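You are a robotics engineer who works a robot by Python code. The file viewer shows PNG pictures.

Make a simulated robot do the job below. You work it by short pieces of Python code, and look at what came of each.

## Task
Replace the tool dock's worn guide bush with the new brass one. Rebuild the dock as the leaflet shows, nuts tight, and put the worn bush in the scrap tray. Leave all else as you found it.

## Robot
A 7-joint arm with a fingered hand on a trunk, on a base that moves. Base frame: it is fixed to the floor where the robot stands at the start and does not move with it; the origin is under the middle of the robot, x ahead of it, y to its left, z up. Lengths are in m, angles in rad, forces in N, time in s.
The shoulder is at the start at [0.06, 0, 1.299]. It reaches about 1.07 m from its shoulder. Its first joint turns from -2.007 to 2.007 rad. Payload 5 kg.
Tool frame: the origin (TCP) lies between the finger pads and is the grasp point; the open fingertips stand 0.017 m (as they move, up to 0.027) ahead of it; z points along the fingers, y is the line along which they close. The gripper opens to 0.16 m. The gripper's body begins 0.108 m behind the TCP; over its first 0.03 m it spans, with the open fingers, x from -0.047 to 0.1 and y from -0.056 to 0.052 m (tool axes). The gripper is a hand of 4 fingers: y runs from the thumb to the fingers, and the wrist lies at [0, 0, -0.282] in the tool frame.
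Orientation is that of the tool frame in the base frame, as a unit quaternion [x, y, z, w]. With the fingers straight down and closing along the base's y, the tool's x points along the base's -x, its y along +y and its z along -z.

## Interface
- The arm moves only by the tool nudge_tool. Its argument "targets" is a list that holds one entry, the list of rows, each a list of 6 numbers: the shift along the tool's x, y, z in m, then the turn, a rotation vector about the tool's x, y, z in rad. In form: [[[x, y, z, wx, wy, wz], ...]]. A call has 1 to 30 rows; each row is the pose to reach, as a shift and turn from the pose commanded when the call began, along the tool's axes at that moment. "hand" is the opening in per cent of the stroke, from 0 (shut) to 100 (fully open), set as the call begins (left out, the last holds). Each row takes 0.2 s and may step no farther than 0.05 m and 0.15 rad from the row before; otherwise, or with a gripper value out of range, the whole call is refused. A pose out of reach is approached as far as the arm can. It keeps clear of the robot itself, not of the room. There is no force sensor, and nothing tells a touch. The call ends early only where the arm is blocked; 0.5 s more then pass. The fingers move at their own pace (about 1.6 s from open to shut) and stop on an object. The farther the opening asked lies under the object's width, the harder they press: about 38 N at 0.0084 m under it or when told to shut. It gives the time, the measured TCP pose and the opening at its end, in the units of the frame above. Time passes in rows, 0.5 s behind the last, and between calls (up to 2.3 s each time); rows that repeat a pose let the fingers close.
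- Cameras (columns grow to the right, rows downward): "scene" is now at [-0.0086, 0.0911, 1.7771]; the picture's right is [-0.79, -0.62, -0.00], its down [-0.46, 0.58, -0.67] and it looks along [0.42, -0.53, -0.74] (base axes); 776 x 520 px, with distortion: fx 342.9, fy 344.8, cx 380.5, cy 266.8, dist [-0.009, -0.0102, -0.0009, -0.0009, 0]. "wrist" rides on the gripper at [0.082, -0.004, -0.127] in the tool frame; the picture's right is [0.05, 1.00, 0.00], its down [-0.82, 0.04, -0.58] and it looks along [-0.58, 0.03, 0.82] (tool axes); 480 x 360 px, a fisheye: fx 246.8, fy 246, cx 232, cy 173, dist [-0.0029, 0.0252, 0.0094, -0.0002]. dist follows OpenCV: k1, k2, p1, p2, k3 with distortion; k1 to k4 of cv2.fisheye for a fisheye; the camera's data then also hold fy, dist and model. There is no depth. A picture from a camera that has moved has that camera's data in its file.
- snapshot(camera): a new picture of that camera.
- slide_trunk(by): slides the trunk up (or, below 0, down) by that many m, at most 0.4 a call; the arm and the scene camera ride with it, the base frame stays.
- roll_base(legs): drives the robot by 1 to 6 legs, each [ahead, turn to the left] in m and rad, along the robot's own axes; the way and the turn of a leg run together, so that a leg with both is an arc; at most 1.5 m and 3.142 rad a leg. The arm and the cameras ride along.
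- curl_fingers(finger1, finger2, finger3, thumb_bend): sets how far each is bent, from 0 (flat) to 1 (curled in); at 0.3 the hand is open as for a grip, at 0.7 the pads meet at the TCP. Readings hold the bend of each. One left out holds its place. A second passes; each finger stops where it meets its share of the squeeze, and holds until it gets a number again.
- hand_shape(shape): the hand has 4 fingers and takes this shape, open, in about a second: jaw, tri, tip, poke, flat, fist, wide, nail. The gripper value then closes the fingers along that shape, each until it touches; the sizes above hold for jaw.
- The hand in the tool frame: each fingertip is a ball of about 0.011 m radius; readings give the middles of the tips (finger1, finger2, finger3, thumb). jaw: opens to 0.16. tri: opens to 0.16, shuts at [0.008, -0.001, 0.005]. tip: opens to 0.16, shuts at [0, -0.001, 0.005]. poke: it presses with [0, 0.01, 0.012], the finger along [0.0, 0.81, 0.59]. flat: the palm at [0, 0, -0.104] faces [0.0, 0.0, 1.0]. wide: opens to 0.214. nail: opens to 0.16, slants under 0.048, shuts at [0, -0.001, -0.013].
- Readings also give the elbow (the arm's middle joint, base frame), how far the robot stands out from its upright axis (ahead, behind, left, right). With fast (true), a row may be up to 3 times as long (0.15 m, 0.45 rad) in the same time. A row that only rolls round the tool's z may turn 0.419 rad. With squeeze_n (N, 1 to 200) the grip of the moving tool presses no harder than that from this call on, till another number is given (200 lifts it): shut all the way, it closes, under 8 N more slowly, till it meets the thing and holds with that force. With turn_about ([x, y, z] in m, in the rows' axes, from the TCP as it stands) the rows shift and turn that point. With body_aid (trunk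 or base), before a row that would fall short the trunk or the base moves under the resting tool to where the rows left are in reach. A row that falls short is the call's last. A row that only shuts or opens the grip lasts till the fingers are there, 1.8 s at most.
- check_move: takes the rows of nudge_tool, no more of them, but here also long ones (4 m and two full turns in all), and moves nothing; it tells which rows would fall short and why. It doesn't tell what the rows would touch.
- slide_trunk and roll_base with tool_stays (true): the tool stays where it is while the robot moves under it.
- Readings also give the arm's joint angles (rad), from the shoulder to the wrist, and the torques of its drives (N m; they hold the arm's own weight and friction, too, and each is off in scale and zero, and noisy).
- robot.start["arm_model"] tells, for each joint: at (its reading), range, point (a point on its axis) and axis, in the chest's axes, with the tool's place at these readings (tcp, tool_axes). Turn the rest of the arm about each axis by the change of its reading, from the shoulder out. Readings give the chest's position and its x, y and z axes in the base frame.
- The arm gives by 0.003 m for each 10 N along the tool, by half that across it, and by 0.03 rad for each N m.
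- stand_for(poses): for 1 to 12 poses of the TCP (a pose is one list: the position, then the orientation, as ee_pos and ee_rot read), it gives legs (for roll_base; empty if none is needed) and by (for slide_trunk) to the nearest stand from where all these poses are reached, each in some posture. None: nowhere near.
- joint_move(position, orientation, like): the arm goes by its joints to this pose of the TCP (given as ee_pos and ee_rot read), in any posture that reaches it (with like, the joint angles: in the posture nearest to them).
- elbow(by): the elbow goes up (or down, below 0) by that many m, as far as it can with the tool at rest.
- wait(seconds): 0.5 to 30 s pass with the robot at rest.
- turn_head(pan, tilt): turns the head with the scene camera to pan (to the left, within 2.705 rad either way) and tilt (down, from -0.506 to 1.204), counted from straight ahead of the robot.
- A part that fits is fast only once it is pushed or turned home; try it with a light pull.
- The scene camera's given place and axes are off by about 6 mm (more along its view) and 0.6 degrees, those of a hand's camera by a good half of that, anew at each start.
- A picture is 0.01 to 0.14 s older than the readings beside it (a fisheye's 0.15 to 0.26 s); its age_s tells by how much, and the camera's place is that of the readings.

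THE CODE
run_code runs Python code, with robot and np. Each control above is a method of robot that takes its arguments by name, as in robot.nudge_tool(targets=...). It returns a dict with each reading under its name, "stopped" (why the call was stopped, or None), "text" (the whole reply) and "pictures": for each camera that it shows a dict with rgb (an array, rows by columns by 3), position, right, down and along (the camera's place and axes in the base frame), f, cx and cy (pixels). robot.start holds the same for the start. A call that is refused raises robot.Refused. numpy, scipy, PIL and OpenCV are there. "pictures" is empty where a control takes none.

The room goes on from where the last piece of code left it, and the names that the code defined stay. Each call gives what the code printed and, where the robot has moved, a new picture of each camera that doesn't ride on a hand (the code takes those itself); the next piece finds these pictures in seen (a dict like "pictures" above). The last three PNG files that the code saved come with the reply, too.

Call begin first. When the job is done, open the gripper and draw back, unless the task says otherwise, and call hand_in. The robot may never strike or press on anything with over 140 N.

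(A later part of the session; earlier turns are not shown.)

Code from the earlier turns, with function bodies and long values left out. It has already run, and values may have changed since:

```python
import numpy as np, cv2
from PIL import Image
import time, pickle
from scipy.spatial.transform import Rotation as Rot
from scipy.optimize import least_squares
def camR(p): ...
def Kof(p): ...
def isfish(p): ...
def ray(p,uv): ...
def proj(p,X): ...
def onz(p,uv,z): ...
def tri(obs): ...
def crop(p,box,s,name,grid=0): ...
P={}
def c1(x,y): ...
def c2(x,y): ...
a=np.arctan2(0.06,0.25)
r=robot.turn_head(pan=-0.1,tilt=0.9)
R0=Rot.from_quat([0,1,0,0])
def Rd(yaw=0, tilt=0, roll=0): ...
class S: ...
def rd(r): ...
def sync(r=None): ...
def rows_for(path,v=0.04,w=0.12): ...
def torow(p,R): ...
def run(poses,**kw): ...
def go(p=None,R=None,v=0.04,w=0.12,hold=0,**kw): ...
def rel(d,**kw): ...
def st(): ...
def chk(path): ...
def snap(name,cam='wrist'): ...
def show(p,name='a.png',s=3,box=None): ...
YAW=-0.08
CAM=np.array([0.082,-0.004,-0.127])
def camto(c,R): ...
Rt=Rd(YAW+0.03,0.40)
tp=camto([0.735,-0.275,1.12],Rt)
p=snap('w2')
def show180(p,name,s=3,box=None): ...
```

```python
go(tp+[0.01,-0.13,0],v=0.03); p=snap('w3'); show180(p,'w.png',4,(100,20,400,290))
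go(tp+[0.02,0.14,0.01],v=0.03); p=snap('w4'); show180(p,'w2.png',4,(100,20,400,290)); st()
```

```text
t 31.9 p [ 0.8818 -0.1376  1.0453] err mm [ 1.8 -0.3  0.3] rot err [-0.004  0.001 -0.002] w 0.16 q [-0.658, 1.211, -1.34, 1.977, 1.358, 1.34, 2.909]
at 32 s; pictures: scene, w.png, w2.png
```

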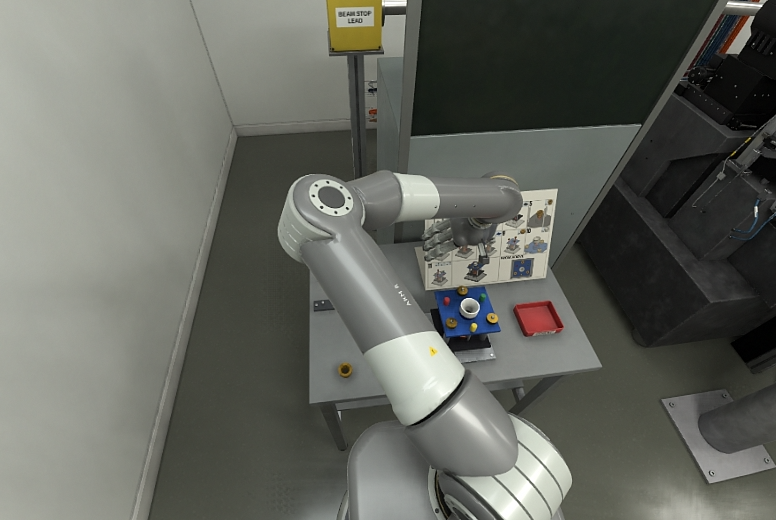

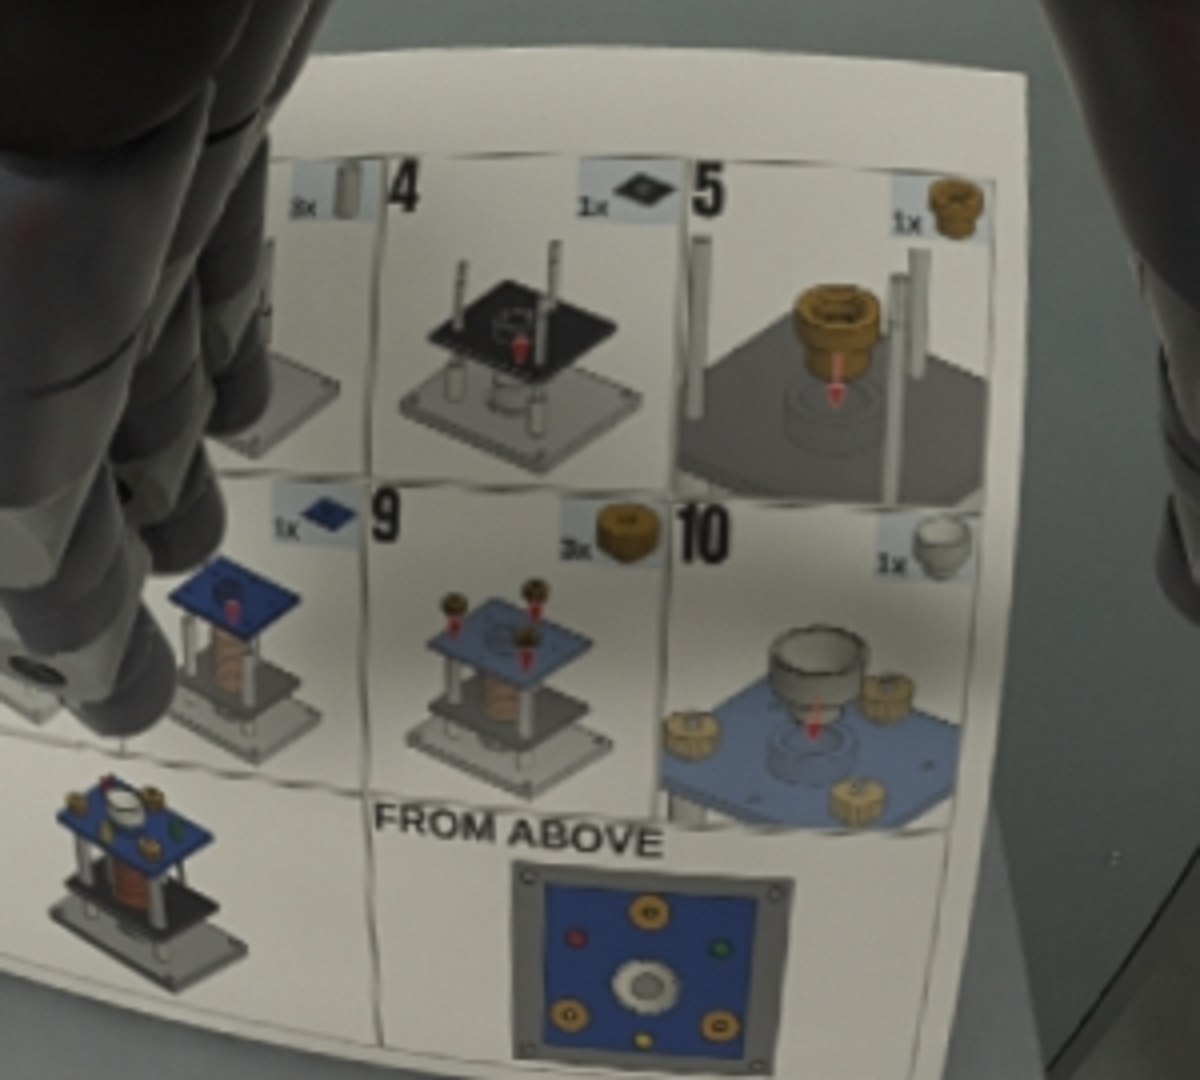

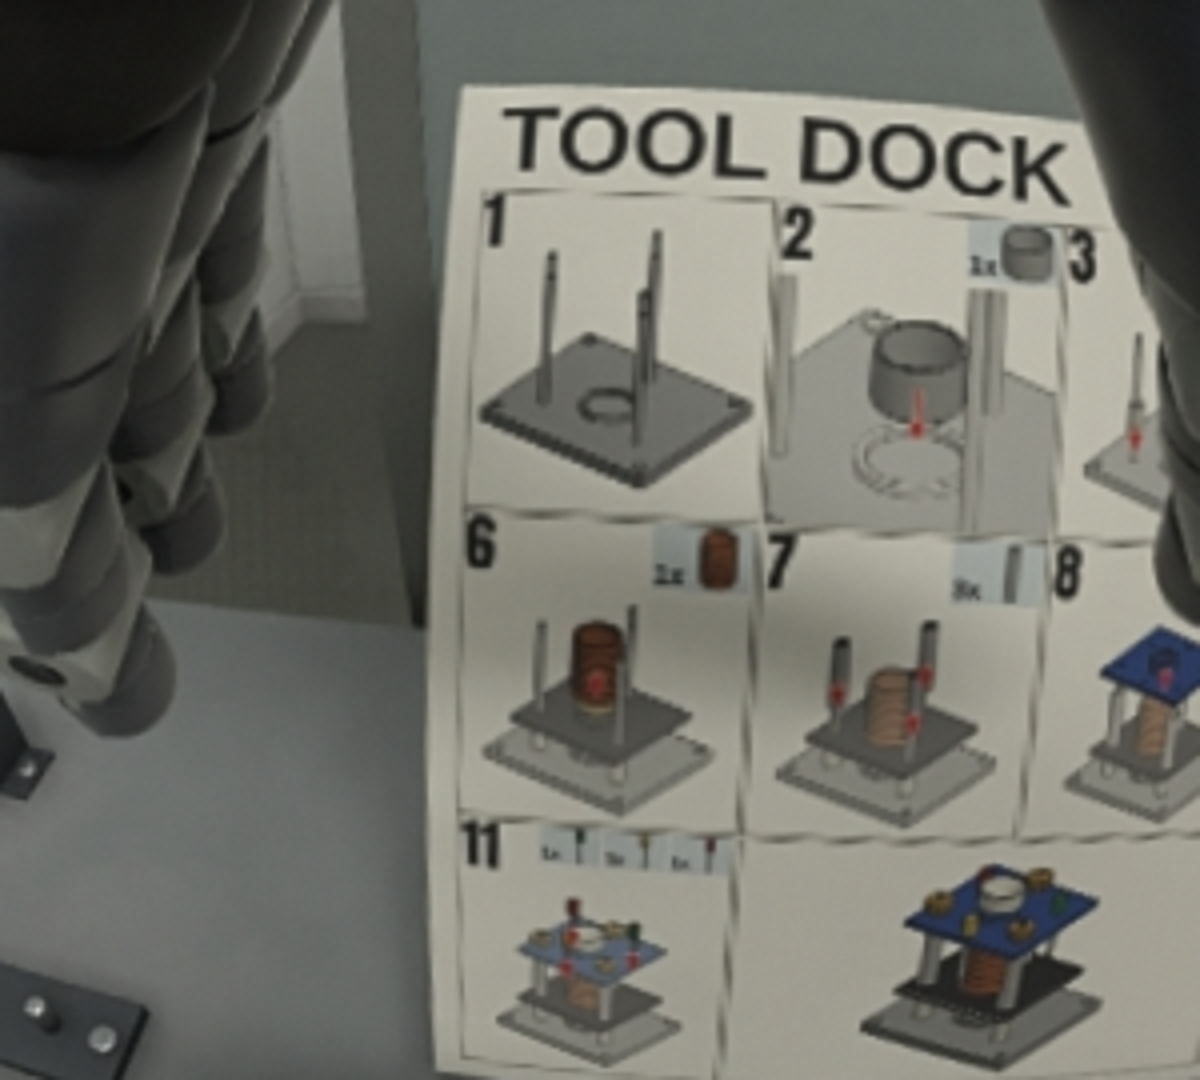

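```python
go([0.80,-0.12,1.12],Rd(YAW+0.1,0.2),v=0.03)
go([0.70,-0.10,1.09],Rd(0.0),v=0.03,hold=2); st()
snap('c0')
for i in range(1,6):
    go(None,Rd(i*np.pi/3),w=0.14,hold=2); st(); snap('c%d'%i)
def sheet(names,name='a.png',cols=3,s=1):
    ims=[P[n]['rgb'] for n in names]
    while len(ims)%cols: ims.append(np.zeros_like(ims[0]))
    M=np.vstack([np.hstack(ims[i:i+cols]) for i in range(0,len(ims),cols)])
    Image.fromarray(M).resize((int(M.shape[1]*s),int(M.shape[0]*s)),Image.BICUBIC).save(name)
sheet(['c%d'%i for i in range(6)])
show(P['c0'],'w.png',5,(100,0,380,240))
```

```text
t 34.6 p [ 0.7009 -0.0999  1.0889] err mm [ 0.9  0.1 -1.1] rot err [ 0.    -0.004  0.004] w 0.16 q [-0.848, 1.19, -1.576, 2.204, 0.775, 1.618, 2.819]
t 36.7 p [ 0.7014 -0.0994  1.09  ] err mm [1.4 0.6 0. ] rot err [0.001 0.005 0.   ] w 0.16 q [-0.838, 0.934, -1.447, 2.203, 0.71, 1.33, 1.997]
t 38.8 p [ 0.7013 -0.0986  1.0912] err mm [1.3 1.4 1.2] rot err [-0.002  0.004  0.004] w 0.16 q [-0.757, 0.672, -1.258, 2.201, 0.562, 1.059, 1.215]
t 40.8 p [ 0.7014 -0.0999  1.0904] err mm [1.4 0.1 0.4] rot err [-0.004  0.002  0.004] w 0.16 q [-0.574, 0.471, -0.991, 2.199, 0.347, 0.885, 0.445]
t 42.9 p [ 0.7008 -0.0995  1.089 ] err mm [ 0.8  0.5 -1. ] rot err [-0.004 -0.     0.004] w 0.16 q [-0.36, 0.368, -0.73, 2.203, 0.168, 0.808, -0.405]
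t 45.0 p [ 0.701  -0.0997  1.0899] err mm [ 1.   0.3 -0.1] rot err [-0.002 -0.003 -0.   ] w 0.16 q [-0.127, 0.309, -0.468, 2.206, 0.023, 0.775, -1.307]
at 45 s; pictures: scene, a.png, w.png
```

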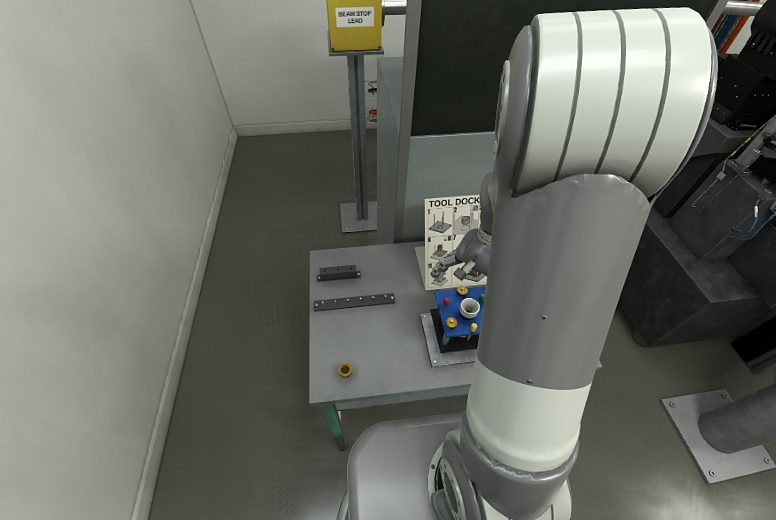

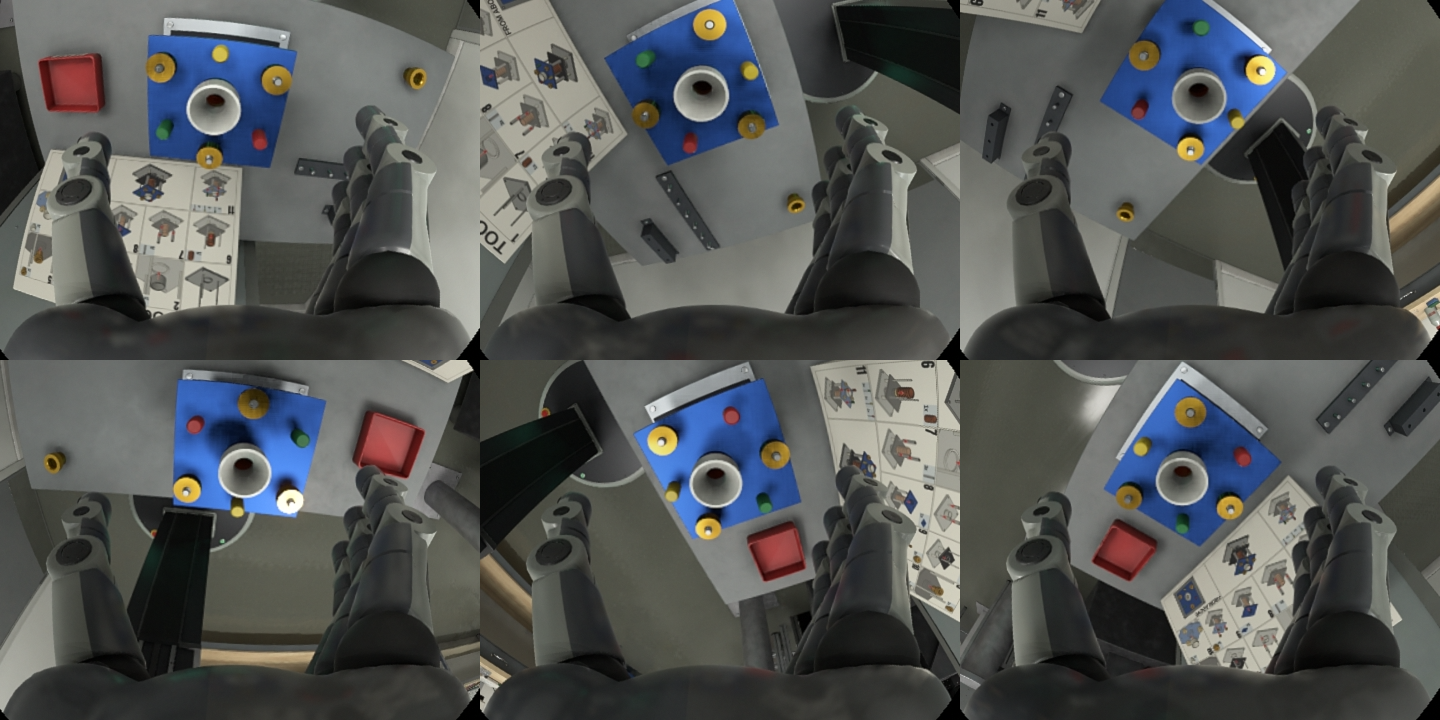

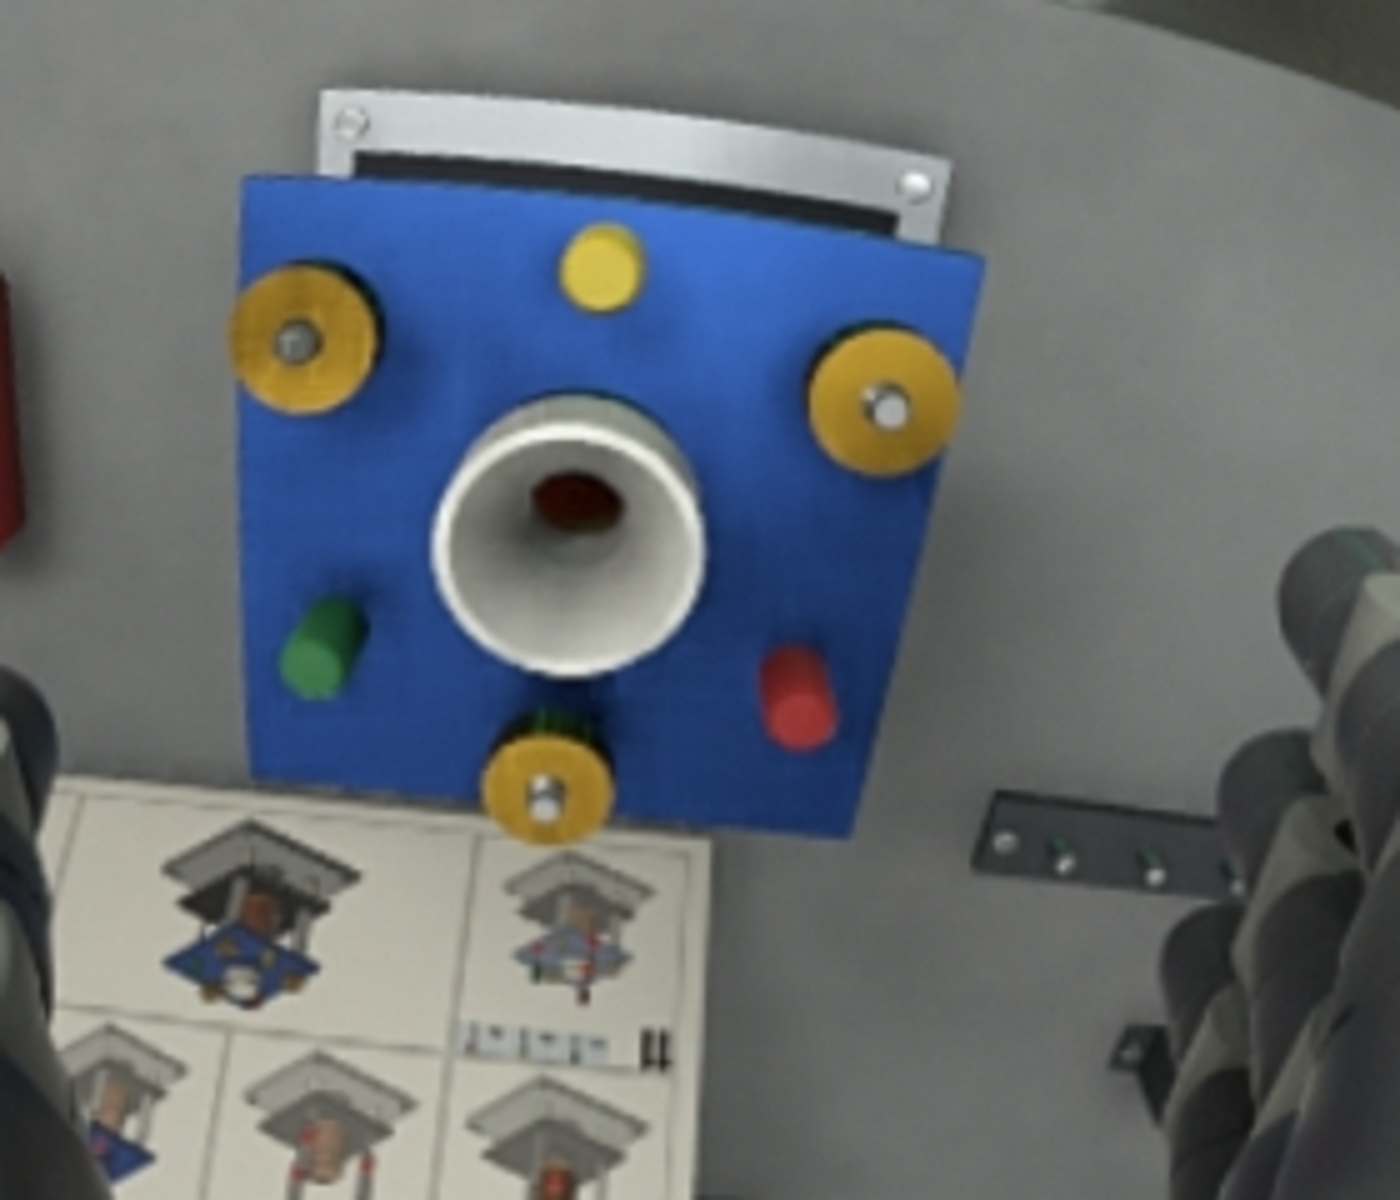

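```python
go([0.70,0.0,1.15],Rd(1.5*np.pi),hold=2); st(); snap('c6')
Rt=Rd(1.5*np.pi,0.4); go([0.70,0.03,1.10],Rt,hold=2); st(); snap('c7')
Rt=Rd(1.5*np.pi,0.7); tp=camto([0.70,0.21,1.05],Rt); print(tp); chk([(tp,Rt)])
go(tp,Rt,v=0.02,hold=2); st(); snap('c8')
sheet(['c6','c7'],cols=2,s=1.5)
show180(P['c8'],'w.png',5,(110,0,370,260))
```

```text
t 46.6 p [0.7019 0.0022 1.1502] err mm [1.9 2.2 0.2] rot err [-0.003  0.006 -0.003] w 0.16 q [-0.449, 0.131, -0.524, 2.231, -0.161, 0.935, -0.461]
t 47.9 p [0.7008 0.0296 1.1   ] err mm [ 0.8 -0.4  0. ] rot err [-0.001 -0.003  0.001] w 0.16 q [-0.831, 0.318, -0.579, 2.269, -0.562, 0.826, 0.244]
[0.704  0.0655 1.0057]
every row is in reach
fingertips at the last pose, as now bent (base frame): [[0.795, 0.085, 0.982], [0.795, 0.062, 1.001], [0.795, 0.039, 1.02], [0.613, 0.064, 1.003]]
t 49.9 p [0.7042 0.0665 1.0036] err mm [ 0.2  1.  -2.1] rot err [-0.003 -0.     0.003] w 0.16 q [-1.028, 0.756, -0.545, 2.142, -0.614, 0.819, 0.606]
at 50 s; pictures: scene, a.png, w.png
```

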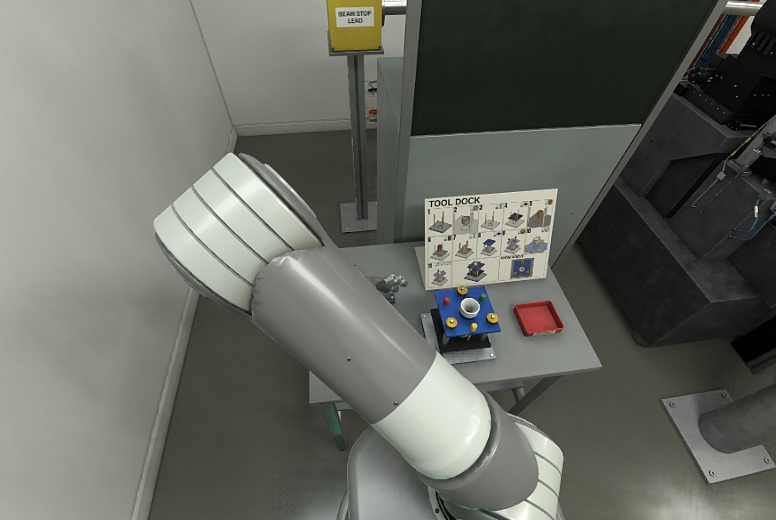

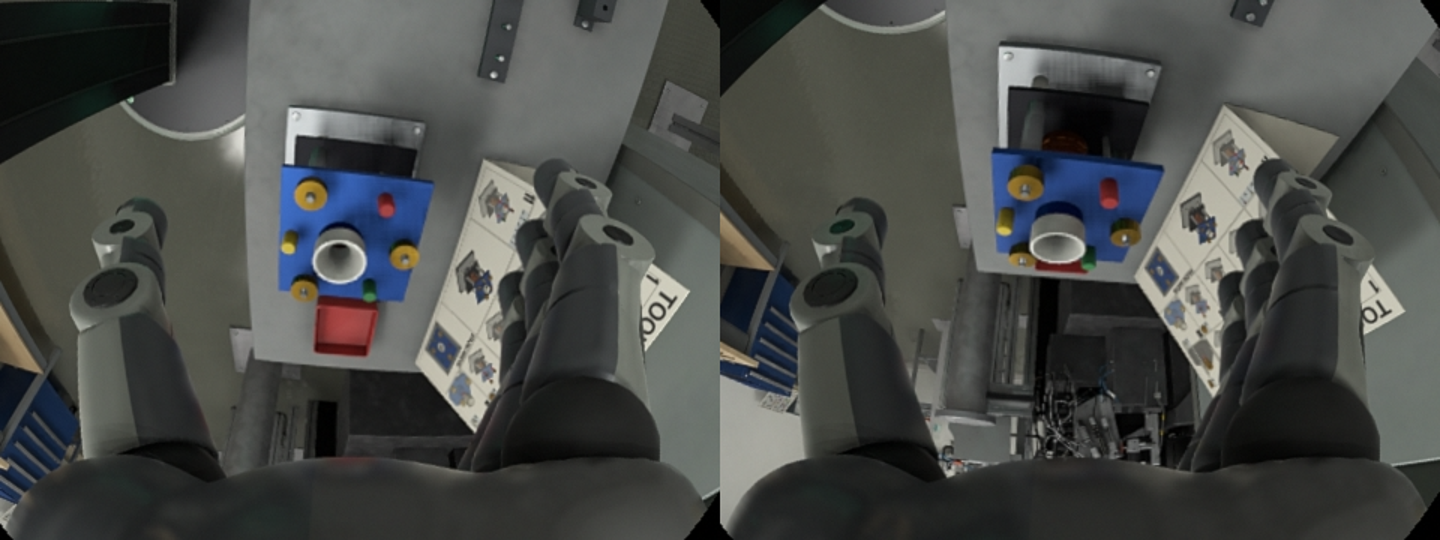

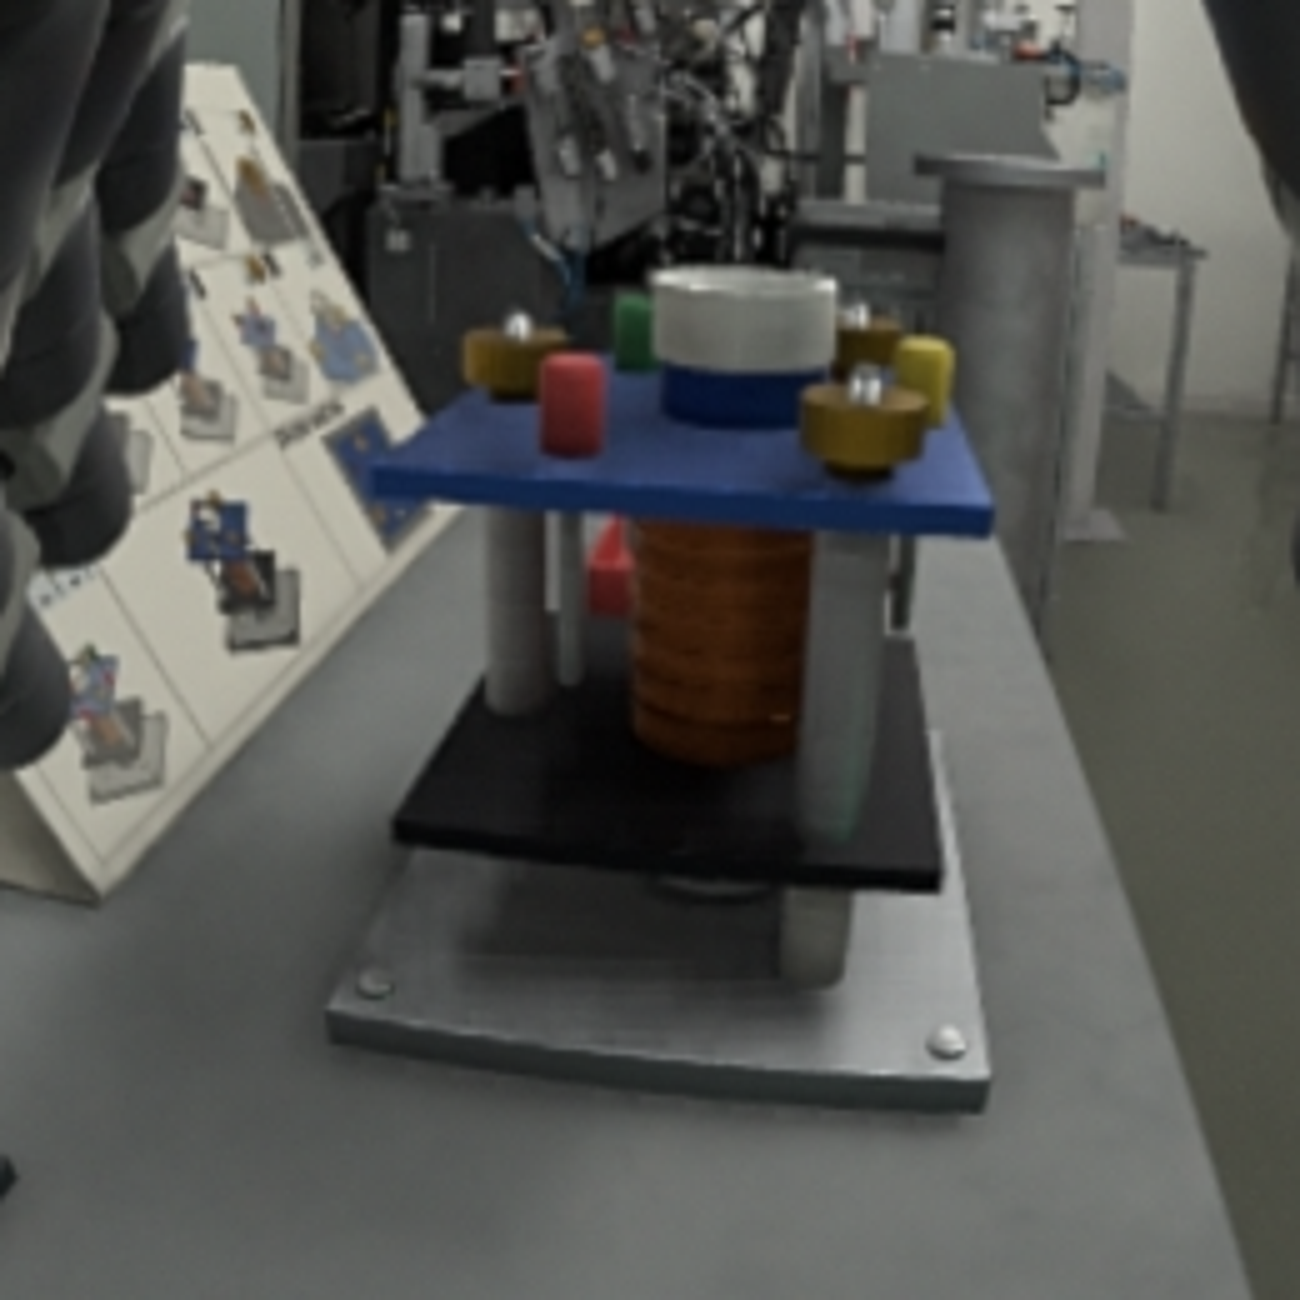

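```python
def cc(x,y,x0=100,y0=0,s=5): return np.array([x0+x/s-0.5,y0+y/s-0.5])
def c8(x,y): return np.array([110+(1300-x)/5-0.5,(1300-y)/5-0.5])
O={'nutR':[('c0',cc(303,338)),('c3',(290,141)),('c1',(709.5-480,24.5)),('c2',(1259.5-960,71)),('c4',(708.5-480,529-360)),('c5',(1129-960,497-360))],
'nutL':[('c0',cc(884,402)),('c3',(187,130)),('c1',(751-480,127)),('c2',(1190-960,149.5)),('c4',(662-480,440.5-360)),('c5',(1189-960,412-360)),('c8',c8(866,398))],
'nutB':[('c0',cc(547,788)),('c3',(254,44)),('c1',(645-480,115.5)),('c2',(1144-960,55.5)),('c4',(775.5-480,455-360)),('c5',(1230-960,508.5-360)),('c8',c8(517,336))],
'yel':[('c0',cc(600,271)),('c3',(237,152)),('c8',c8(923,344))],
'grn':[('c0',cc(313,667)),('c3',(303,81))],
'red':[('c0',cc(803,718)),('c3',(194,66.5)),('c8',c8(573,361))],
'cup':[('c0',cc(568,549)),('c3',(244.5,111)),('c8',c8(744,279))],
'pFR':[('c0',cc(243,176)),('c3',(297,157))],'pFL':[('c0',cc(986,258)),('c3',(173,141)),('c8',c8(993,507))],'pBL':[('c0',cc(850,838)),('c3',(178,19)),('c8',c8(374,468))],'pBR':[('c0',cc(252,778)),('c3',(326,40))],
'sFL':[('c0',cc(915,184)),('c8',c8(946,1040))],'bFL':[('c0',cc(951,161)),('c8',c8(989,1078))]}
X0={}
for k,o in O.items():
    X,e=tri([(P[n],np.array(uv,float)) for n,uv in o]); X0[k]=X; print(k,X,np.array(e).ravel())
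for n in ['c0','c3','c8']:
    p=P[n]; print(p['mR'].inv().apply(p['position']-p['mp']), (p['mR'].inv().as_matrix()@camR(p)).T.ravel())
```

```text
nutR [ 0.6633 -0.167   0.9831] [ 2.3  0.1  2.4  0.4  3.   1.3  2.2 -0.5  2.1 -0.5  0.6 -0.3]
nutL [ 0.6714 -0.056   0.9876] [ 2.7  1.1  2.7  1.2  3.4  2.1  2.   1.   3.   2.2  2.3  0.8  1.7 -2.4]
nutB [ 0.7621 -0.1182  0.9876] [ 2.2  1.7  3.7  2.   2.8  1.8  2.4  0.8  1.9  2.6  0.3  0.1  2.1 -1.7]
yel [ 0.6497 -0.1096  0.993 ] [ 3.3  1.4  2.8  1.8  0.3 -0.8]
grn [ 0.7325 -0.1683  0.9862] [ 2.3 -0.3  2.5  0.4]
red [ 0.7382 -0.065   0.9932] [ 2.6  1.4  3.4  2.8  1.5 -0.9]
cup [ 0.6994 -0.113   1.0066] [ 3.2  2.3  3.3  4.5  1.4 -1.6]
pFR [ 0.6319 -0.1846  0.9637] [ 1.5 -0.2  1.2  0.2]
pFL [ 0.6447 -0.0356  0.97  ] [ 2.3  2.7  2.4  3.8  1.8 -2.2]
pBL [ 0.7818 -0.0463  0.9712] [ 2.1  1.1  3.6  3.   2.1 -0.4]
pBR [ 0.7756 -0.1942  0.9618] [ 2.  -0.4  2.4  0.4]
sFL [ 0.6362 -0.0266  0.8315] [-0.2  0.6 -0.8 -0.1]
bFL [ 0.6269 -0.0155  0.8282] [-0.1  0.1 -0.2 -0. ]
[ 0.0817 -0.0033 -0.1274] [ 0.0503  0.9987 -0.0017 -0.8179  0.0402 -0.574  -0.5732  0.0303  0.8188]
[ 0.0821 -0.0058 -0.1282] [ 0.0509  0.9987  0.0013 -0.816   0.0423 -0.5765 -0.5758  0.0283  0.8171]
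[ 0.0808 -0.0037 -0.1293] [ 0.0526  0.9986  0.     -0.8154  0.043  -0.5773 -0.5765  0.0303  0.8165]
at 50 s; pictures: none, as the robot has not moved
```

```python
from scipy.ndimage import map_coordinates, gaussian_filter
Rn=np.array([[0.0513,0.9987,0.0],[-0.8163,0.0419,-0.5761],[-0.5753,0.0296,0.8174]]).T
U,_,Vt=np.linalg.svd(Rn); Rn=Rot.from_matrix(U@Vt); tn=CAM.copy()
wn=[n for n in P if 'mp' in P[n] and isfish(P[n])]
print(np.mean([P[n]['mR'].inv().apply(P[n]['position']-P[n]['mp']) for n in wn],0), np.mean([(Rn.inv()*P[n]['mR'].inv()*Rot.from_matrix(camR(P[n]))).as_rotvec() for n in wn],0))
def toolpose_cam(p):
    R=Rot.from_matrix(camR(p))*Rn.inv(); return np.array(p['position'])-R.apply(tn),R
for n in wn:
    p=P[n]; t,R=toolpose_cam(p); print(n,np.round((t-p['cp'])*1e3,1),np.round((p['mp']-p['cp'])*1e3,1),np.round((R*p['cR'].inv()).as_rotvec()*1e3,1),np.round((p['mR']*p['cR'].inv()).as_rotvec()*1e3,1))
EXT=np.zeros(6)
def basepose(p):
    t,R=toolpose_cam(p)
    return (t+p['mp'])/2, Rot.from_rotvec((p['mR']*R.inv()).as_rotvec()/2)*R
def view(p,ext=None,d=None):
    ext=EXT if ext is None else ext
    if d is None: d=p.get('d',np.zeros(6))
    if 'bp' not in p: p['bp']=basepose(p)
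    t,R=p['bp']; t=t+d[:3]; R=Rot.from_rotvec(d[3:])*R
    M=(R*Rn*Rot.from_rotvec(ext[3:])).as_matrix()
    q=dict(p); q['position']=t+R.apply(tn+ext[:3]); q['right'],q['down'],q['along']=M.T; q['tp']=t; q['tR']=R
    return q
def camR(p): 
    M=np.array([p['right'],p['down'],p['along']]).T
    if 'tp' in p: return M
    U,_,Vt=np.linalg.svd(M); return U@Vt
keys=list(O); vs=sorted({n for o in O.values() for n,_ in o})
def res(x):
    ext=x[:6]; D=x[6:6+6*len(vs)].reshape(-1,6); X=x[6+6*len(vs):].reshape(-1,3)
    V={n:view(P[n],ext,D[i]) for i,n in enumerate(vs)}
    r=[(proj(V[n],X[j])[0]-uv)/0.5 for j,k in enumerate(keys) for n,uv in O[k]]
    return np.r_[np.concatenate(r),ext[:3]/0.004,ext[3:]/0.007,(D/np.array([.0006]*3+[.002]*3)).ravel()]
x0=np.r_[np.zeros(6+6*len(vs)),np.concatenate([X0[k] for k in keys])]
sol=least_squares(res,x0,loss='soft_l1',x_scale=0.001); x=sol.x; EXT=x[:6]; print('ext',EXT*1e3, np.std(sol.fun))
for i,n in enumerate(vs): P[n]['d']=x[6+6*i:12+6*i]; print(n,np.round(P[n]['d']*1e3,1))
for j,k in enumerate(keys): X0[k]=x[6+6*len(vs):].reshape(-1,3)[j]; print(k,X0[k])
```

```text
[ 0.0822 -0.0039 -0.1279] [-0.0015 -0.0005  0.0001]
w1 [-0.5  3.4 -1.5] [ 0.6  3.7 -1.4] [-1.3 -2.8 -4.9] [-2.1 -1.9 -4. ]
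w2 [0.6 1.8 1.6] [ 0.5  0.6 -0.4] [-0.3 -0.7 -2.3] [ 0.2  3.2 -1. ]
w3 [ 0.8  3.1 -0.3] [ 1.1  3.1 -0.4] [1.6 1.7 0.1] [1.8 5.2 1.3]
w4 [0.8 0.7 0.5] [ 1.8 -0.3  0.3] [-2.8 -0.6 -1.4] [-3.8  1.4 -1.8]
c0 [ 0.9  0.9 -0.9] [ 0.9  0.1 -1.1] [ 1.6 -1.4  3. ] [ 0. -4.  4.]
c1 [-0.3  1.9  0.4] [1.4 0.6 0. ] [ 3.1  2.7 -0.3] [1.5 5.5 0. ]
c2 [-0.1  1.6  1.7] [1.3 1.4 1.2] [-1.7  4.   3.6] [-2.5  3.7  4.4]
c3 [1.4 2.1 1.6] [1.4 0.1 0.4] [-2.7  2.5  3.6] [-4.  2.  4.]
c4 [-0.1  1.9  0.9] [ 0.8  0.5 -1. ] [-5.2  2.1  2.1] [-4.5 -0.3  4.5]
c5 [0.2 0.3 2. ] [ 1.   0.3 -0.1] [-3.6 -3.3  0.4] [-2.  -3.5 -0. ]
c6 [1.2 1.5 1. ] [1.9 2.2 0.2] [-4.7  4.3 -0.9] [-2.8  5.7 -2.8]
c7 [-0.   0.5  1.2] [ 0.8 -0.4  0. ] [-2.6 -1.3 -1. ] [-1.4 -2.8  0.6]
c8 [0.6 1.5 0.6] [ 0.2  1.  -2.1] [-4.5  0.5  4.1] [-3.  -0.4  3.1]
ext [-3.0404  3.8466 -0.9534 -0.2014 -4.1066 -5.0315] 0.7228495309391659
c0 [ 0.2  0.2  0.1 -0.1 -0.1  1. ]
c1 [-0.2  0.9  0.   0.6  0.3  0.4]
c2 [ 0.4 -0.6 -0.  -0.5 -0.4  0.3]
c3 [ 0.3  0.  -0.1  0.1 -0.3 -0.7]
c4 [-0.2 -0.2 -0.2 -0.   0.1 -0.4]
c5 [-0.9 -0.3 -0.  -0.4  1.  -0.5]
c8 [ 0.1  0.1  0.3 -0.4 -0.2  0.2]
nutR [ 0.6653 -0.165   0.992 ]
nutL [ 0.6725 -0.0574  0.9927]
nutB [ 0.7616 -0.1178  0.9923]
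yel [ 0.6516 -0.1101  0.9967]
grn [ 0.7321 -0.1659  0.9966]
red [ 0.7388 -0.0657  0.9963]
cup [ 0.7005 -0.1133  1.0096]
pFR [ 0.6353 -0.1821  0.9733]
pFL [ 0.6457 -0.0373  0.9743]
pBL [ 0.7819 -0.0468  0.9738]
pBR [ 0.7733 -0.1902  0.9744]
sFL [ 0.6393 -0.0262  0.8355]
bFL [ 0.6299 -0.0153  0.8322]
at 50 s; pictures: none, as the robot has not moved
```

```python
def edgesnap(p,uv,nrm,W=2.5,thr=10,chan=None):
    if 'fl' not in p:
        p['fl']=np.stack([gaussian_filter(p['rgb'][...,c].astype(float),0.5) for c in range(3)],-1)
    ts=np.arange(-W-0.5,W+0.51,0.125)
    Q=uv[:,None,:]+ts[None,:,None]*nrm[:,None,:]
    I=np.stack([map_coordinates(p['fl'][...,c],[Q[...,1],Q[...,0]],order=3,mode='nearest') for c in range(3)],-1)
    if chan is not None: I=(I@np.array(chan,float))[...,None]
    G=np.linalg.norm(I[:,8:]-I[:,:-8],axis=-1); tt=ts[4:-4]
    j=G.argmax(1); g=G.max(1)
    h,w=p['rgb'].shape[:2]
    ok=(j>0)&(j<len(tt)-1)&(g>thr)&(uv[:,0]>3)&(uv[:,0]<w-4)&(uv[:,1]>3)&(uv[:,1]<h-4)
    return uv+tt[j][:,None]*nrm,ok,g
def circ(c,r,cam,part='all',n=24,ax=None):
    c=np.array(c,float); ax=np.array([0,0,1.]) if ax is None else np.array(ax,float)/np.linalg.norm(ax)
    e1=cam-c; e1=e1-ax*(e1@ax); e1/=np.linalg.norm(e1); e2=np.cross(ax,e1)
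    rng={'all':(0,2*np.pi*(1-1/n)),'near':(-1.2,1.2),'far':(np.pi-1.45,np.pi+1.45)}[part] if isinstance(part,str) else part
    a=np.linspace(*rng,n)[:,None]
    return c+r*(np.cos(a)*e1+np.sin(a)*e2), -np.sin(a)*e1+np.cos(a)*e2
def seg(a,b,n=12,m=0.05):
    a=np.array(a,float);b=np.array(b,float); t=np.linspace(m,1-m,n)[:,None]
    return a+(b-a)*t,np.tile((b-a)/np.linalg.norm(b-a),(n,1))
def sides(a,b,r,cam,n=6,which=(1,-1),m=0.1):
    a=np.array(a,float);b=np.array(b,float); ax=(b-a)/np.linalg.norm(b-a)
    e1=cam-a; e1=e1-ax*(e1@ax); D=np.linalg.norm(e1); e1/=D; e2=np.cross(ax,e1); c=min(r/D,0.99); s=np.sqrt(1-c*c)
    o=[seg(a+r*(c*e1+w*s*e2),b+r*(c*e1+w*s*e2),n,m) for w in which]
    return np.vstack([q[0] for q in o]),np.vstack([q[1] for q in o])
def cat(L): return np.vstack([q[0] for q in L]),np.vstack([q[1] for q in L])
def efit(names,model,g,free,fit_ext=False,fit_d=True,Ws=(3,2,1.5),thr=14,prior=None,verbose=True,sig=0.4,chan=None):
    # model(g,cam,name)->(pts,tangents) in base frame
    global EXT
    g=dict(g); ext=EXT.copy(); D=np.array([P[n].get('d',np.zeros(6)) for n in names]); g0=dict(g)
    for W in Ws:
        M=[]
        for i,n in enumerate(names):
            V=view(P[n],ext,D[i]); X,T=model(g,V['position'],n); uv=proj(V,X); t=proj(V,X+1e-4*T)-uv; t/=np.linalg.norm(t,axis=1,keepdims=True); nr=np.c_[-t[:,1],t[:,0]]
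            q,ok,_=edgesnap(P[n],uv,nr,W,thr,chan); M.append((q,nr,ok))
        def unpack(x):
            gg=dict(g); gg.update(zip(free,x[:len(free)])); k=len(free); e=ext; DD=D
            if fit_ext: e=x[k:k+6]; k+=6
            if fit_d: DD=x[k:].reshape(-1,6)
            return gg,e,DD
        def res(x):
            gg,e,DD=unpack(x); r=[]
            for i,n in enumerate(names):
                V=view(P[n],e,DD[i]); X,_=model(gg,V['position'],n); q,nr,ok=M[i]
                z=((proj(V,X)-q)*nr).sum(1)[ok]/sig
                r.append(np.sign(z)*np.sqrt(np.log1p(z*z)))
            if fit_ext: r+= [e[:3]/0.004,e[3:]/0.007]
            if fit_d: r.append((DD/np.array([.0006]*3+[.002]*3)).ravel())
            if prior: r.append(np.array([(gg[k]-g0[k])/s for k,s in prior.items()]))
            return np.concatenate(r)
        x0=np.r_[[g[k] for k in free],ext if fit_ext else [],D.ravel() if fit_d else []]
        sol=least_squares(res,x0,x_scale=0.001,max_nfev=12); g,ext,D=unpack(sol.x)
    if fit_ext: EXT=ext.copy()
    for i,n in enumerate(names):
        if fit_d: P[n]['d']=D[i].copy()
        P[n]['hits']=M[i][0][M[i][2]]
    if verbose:
        try: sd=np.sqrt(np.diag(np.linalg.inv(sol.jac.T@sol.jac)))
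        except Exception: sd=np.full(len(sol.x),np.nan)
        print('n',[int(m[2].sum()) for m in M],'rms %.2f'%np.std(sol.fun),' '.join('%s=%.1f(%.1f)'%(k,g[k]*1e3,sd[i]*1e3) for i,k in enumerate(free)))
    return g
def overlay(n,pts=None,box=None,s=5,name='a.png',hits=False,gain=1.0,save=True,flip=False):
    p=P[n]; V=view(p); uv=proj(V,pts) if pts is not None else np.zeros((0,2))
    if box is None:
        lo=np.maximum(uv.min(0)-12,0); hi=np.minimum(uv.max(0)+12,[480,360]); box=(int(lo[0]),int(lo[1]),int(hi[0]),int(hi[1]))
    im=p['rgb'][box[1]:box[3],box[0]:box[2]]
    if gain!=1: im=(255*(im/255.)**(1/gain)).astype(np.uint8)
    im=cv2.resize(im,None,fx=s,fy=s,interpolation=cv2.INTER_CUBIC)
    for u in uv: cv2.circle(im,tuple(int(round(a*16)) for a in (u-box[:2]+0.5)*s-0.5),20,(255,0,255),-1,cv2.LINE_AA,4)
    if hits:
        for u in p.get('hits',[]): cv2.circle(im,tuple(int(round(a*16)) for a in (u-box[:2]+0.5)*s-0.5),16,(0,255,0),-1,cv2.LINE_AA,4)
    if flip: im=im[::-1,::-1]
    if save: Image.fromarray(im).save(name)
    return im
def tile(ims,name='a.png',cols=None):
    cols=cols or len(ims); h=max(i.shape[0] for i in ims); w=max(i.shape[1] for i in ims)
    ims=[np.pad(i,((0,h-i.shape[0]),(0,w-i.shape[1]),(0,0))) for i in ims]
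    while len(ims)%cols: ims.append(np.zeros_like(ims[0]))
    Image.fromarray(np.vstack([np.hstack(ims[i:i+cols]) for i in range(0,len(ims),cols)])).save(name)
def plate_pts(g,z):
    c,s=np.cos(g['th']),np.sin(g['th']); u=np.array([c,s,0]);v=np.array([-s,c,0]); C=np.array([g['cx'],g['cy'],z])
    return [C-g['pf']*u-g['pr']*v,C-g['pf']*u+g['pl']*v,C+g['pb']*u+g['pl']*v,C+g['pb']*u-g['pr']*v]
def m_dock(g,cam,n):
    L=[]
    if n!='c8':
        for k in 'RLB': L.append(circ([g[k+'x'],g[k+'y'],g[k+'z']],g['nr'],cam))
        for k in 'ygr': L.append(circ([g[k+'x'],g[k+'y'],g['hz']],g['hr'],cam,'far',8))
        L.append(circ([g['ux'],g['uy'],g['uz']],g['ur'],cam,'far'))
    else:
        for k in 'LB': L.append(sides([g[k+'x'],g[k+'y'],g[k+'z']],[g[k+'x'],g[k+'y'],g[k+'z']-0.009],g['nr'],cam,4))
        L.append(circ([g['ux'],g['uy'],g['uz']],g['ur'],cam,'far',12))
        L.append(sides([g['ux'],g['uy'],g['uz']],[g['ux'],g['uy'],g['uz']-0.018],g['ur'],cam))
        L.append(sides([g['rx'],g['ry'],g['hz']],[g['rx'],g['ry'],g['hz']-0.018],g['hr'],cam))
    c=plate_pts(g,g['pz']); cb=plate_pts(g,g['pz']-g['pt'])
    if 'near' not in P[n]:
        P[n]['near']=[np.cross(c[(i+1)%4]-c[i],cam-c[i])[2]>0 for i in range(4)]
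    for i in range(4):
        q=cb if P[n]['near'][i] else c
        if n=='c8' and i!=1: continue
        L.append(seg(q[i],q[(i+1)%4],16))
        if n=='c8': L.append(seg(c[i],c[(i+1)%4],16))
    return cat(L)
G=dict(cx=0.7005,cy=-0.1133,th=-0.068,pf=0.060,pb=0.077,pl=0.072,pr=0.072,pz=0.974,pt=0.006,nr=0.0135,hr=0.007,hz=0.9965,ux=0.7005,uy=-0.1133,uz=1.0096,ur=0.0225)
for k,n in zip('RLBygr',['nutR','nutL','nutB','yel','grn','red']): G[k+'x'],G[k+'y'],G[k+'z']=X0[n]
free=[k for k in G if k not in('cx','cy','yz','gz','rz')]
names=['c%d'%i for i in range(9)]
t0=time.time(); G=efit(names,m_dock,G,free,fit_ext=True,Ws=(3,2)); print(time.time()-t0,EXT*1e3)
for n in names: print(n,np.round(P[n]['d']*1e3,1))
tile([overlay(n,m_dock(G,view(P[n])['position'],n)[0],s=4,save=False) for n in ['c0','c2','c7','c8']],cols=2)
```

```text
n [173, 177, 171, 179, 179, 179, 170, 169, 77] rms 0.60 th=-69.0(3.2) pf=60.2(0.4) pb=77.3(0.5) pl=71.5(0.4) pr=72.0(0.6) pz=974.2(1.2) pt=7.1(0.2) nr=14.1(0.1) hr=6.9(0.1) hz=995.5(1.3) ux=700.0(0.3) uy=-113.4(0.3) uz=1011.1(1.4) ur=24.0(0.1) Rx=665.5(0.4) Ry=-165.0(0.5) Rz=992.5(1.3) Lx=672.9(0.3) Ly=-57.6(0.3) Lz=992.6(1.3) Bx=761.7(0.4) By=-117.6(0.3) Bz=992.5(1.3) yx=651.9(0.4) yy=-110.3(0.3) gx=732.1(0.4) gy=-165.9(0.5) rx=739.1(0.3) ry=-66.1(0.3)
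41.01567506790161 [-3.019   2.8264 -0.1059 -2.1511 -0.2851 -2.319 ]
c0 [-0.2  0.  -0.4 -0.1  0.3  1.7]
c1 [-0.1  1.2  0.5 -0.3 -0.6  0.8]
c2 [ 0.5 -0.1 -0.4 -0.6 -1.3 -1.4]
c3 [ 0.5 -0.3 -0.6 -1.1 -1.  -3.8]
c4 [ 0.3 -0.3 -0.2  0.8  0.3 -0.5]
c5 [-1.1 -0.4  0.2 -0.9  0.1  1. ]
c6 [-0.7 -0.5  0.9 -1.4  0.2 -0.6]
c7 [ 0.7  0.8 -0.5 -0.9 -0.6  3.1]
c8 [ 0.1 -0.4  0.5  0.1  0.1  0.1]
at 50 s; pictures: a.png
```

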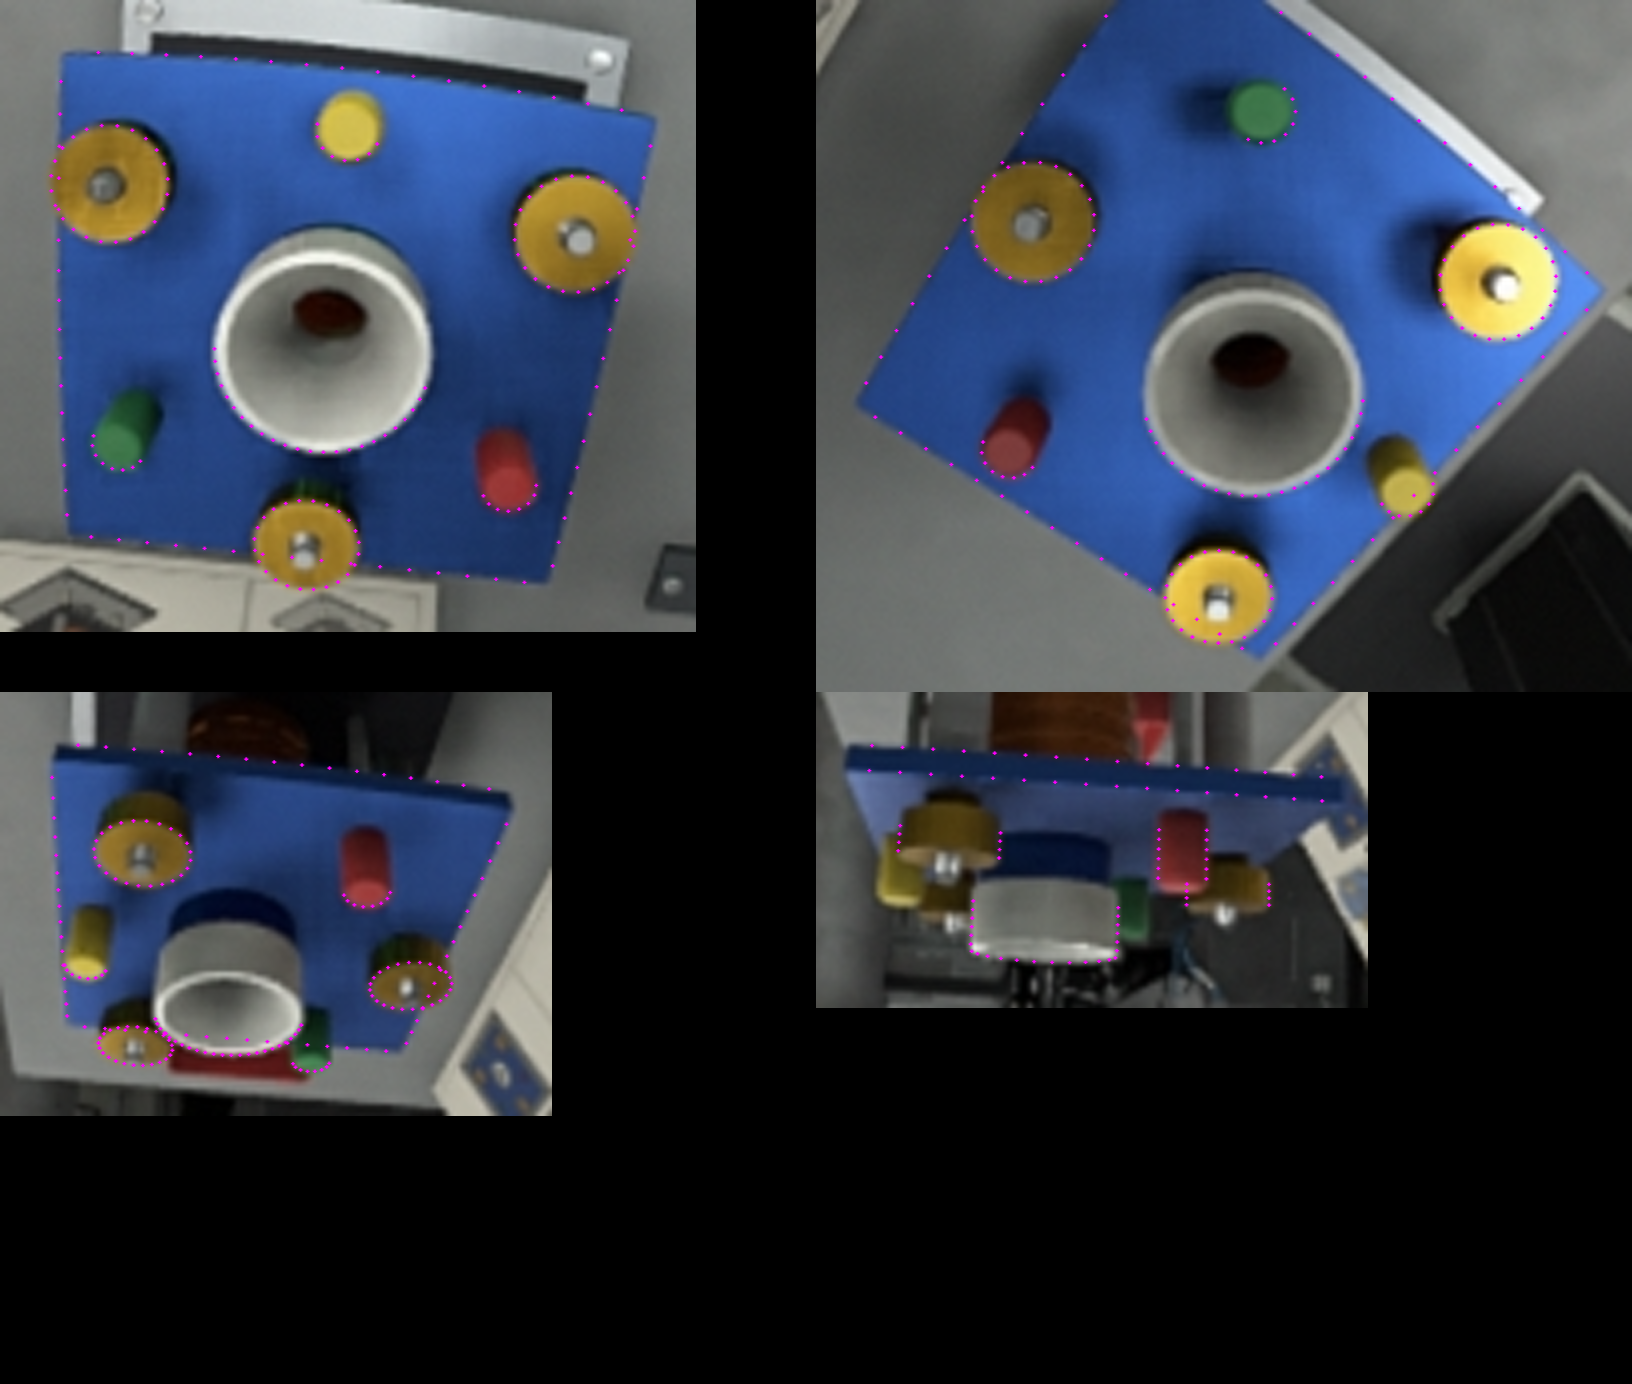

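```python
def zat(n,uv,xy,r=0):
    V=view(P[n]); d=ray(V,uv)[0]; o=V['position']; h=np.linalg.norm(d[:2]); t=((np.array(xy)-o[:2])@d[:2]/h-r)/h
    X=o+t*d; return round(X[2],4), round(np.cross(np.r_[d[:2]/h,0],np.r_[o[:2]-np.array(xy),0])[2],4)
C=np.array([G['ux'],G['uy']]); Lxy=(G['Lx'],G['Ly']); rxy=(G['rx'],G['ry'])
for nm,uv,xy,r in [('cup top near',c8(744,287),C,.024),('cup bot near',c8(744,372),C,.024),('boss bot',c8(744,425),C,.022),('boss side',c8(662,390),C,0),('nut top near',c8(862,410),Lxy,.014),('nut bot near',c8(862,464),Lxy,.014),('collar bot',c8(858,482),Lxy,.008),('collar side',c8(824,470),Lxy,0),('rod top',c8(868,368),Lxy,0),('rod side',c8(851,385),Lxy,0),('pin head bot',c8(572,458),rxy,.007),('pin tip',c8(569,686),rxy,0.001),('pin side',c8(559,600),rxy,0),('pin side',c8(583,600),rxy,0),('spacer bot',c8(826,842),Lxy,.008),('spacer side',c8(811,600),Lxy,0),('spacer side',c8(885,600),Lxy,0),('coil bot',c8(720,766),C,.026),('coil side',c8(632,620),C,0),('short sp bot',c8(812,990),Lxy,.008)]:
    print(nm,zat('c8',uv,xy,r))
go([0.72,0.10,1.08],Rd(1.5*np.pi,0.3))
go([0.93,0.20,0.98],Rd(1.5*np.pi),hold=2); st(); snap('f0')
go([0.97,0.22,0.96],Rd(np.pi),hold=2); st(); snap('f1')
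go([0.97,0.22,0.96],Rd(0.5*np.pi),hold=2); st(); snap('f2')
go([0.97,0.22,0.96],Rd(0),hold=2); st(); snap('f3')
sheet(['f0','f1','f2','f3'],cols=2,s=1.6)
```

```text
cup top near (np.float64(1.0118), np.float64(0.0003))
cup bot near (np.float64(0.9907), np.float64(-0.0007))
boss bot (np.float64(0.9767), np.float64(-0.0014))
boss side (np.float64(0.9801), np.float64(0.021))
nut top near (np.float64(0.9929), np.float64(0.0004))
nut bot near (np.float64(0.9811), np.float64(-0.0005))
collar bot (np.float64(0.9753), np.float64(0.0001))
collar side (np.float64(0.9753), np.float64(0.0079))
rod top (np.float64(0.9993), np.float64(-0.0003))
rod side (np.float64(0.9952), np.float64(0.0032))
pin head bot (np.float64(0.9751), np.float64(-0.0002))
pin tip (np.float64(0.9144), np.float64(0.0002))
pin side (np.float64(0.9373), np.float64(0.0027))
pin side (np.float64(0.9373), np.float64(-0.0032))
spacer bot (np.float64(0.882), np.float64(-0.0001))
spacer side (np.float64(0.9435), np.float64(0.0088))
spacer side (np.float64(0.945), np.float64(-0.0084))
coil bot (np.float64(0.8811), np.float64(0.0004))
coil side (np.float64(0.9135), np.float64(0.0274))
short sp bot (np.float64(0.8335), np.float64(-0.0007))
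t 53.3 p [0.9315 0.2    0.9805] err mm [1.5 0.  0.5] rot err [-0.001 -0.001 -0.003] w 0.16 q [-0.405, 0.901, -0.133, 1.45, -0.103, 0.934, -0.106]
t 57.1 p [0.9703 0.2211 0.96  ] err mm [0.3 1.1 0. ] rot err [0.    0.004 0.002] w 0.16 q [-0.614, 1.093, -0.494, 1.237, 0.248, 1.105, 1.213]
t 60.9 p [0.9701 0.2209 0.9602] err mm [0.1 0.9 0.2] rot err [0.001 0.001 0.003] w 0.16 q [-0.792, 1.225, -0.859, 1.239, 0.585, 1.274, 2.546]
t 63.2 p [0.97   0.2214 0.9602] err mm [0.  1.4 0.2] rot err [-0.002  0.     0.643] w 0.16 q [-0.935, 1.861, -1.833, 1.241, 1.203, 2.122, 3.014]
at 63 s; pictures: scene, a.png
```

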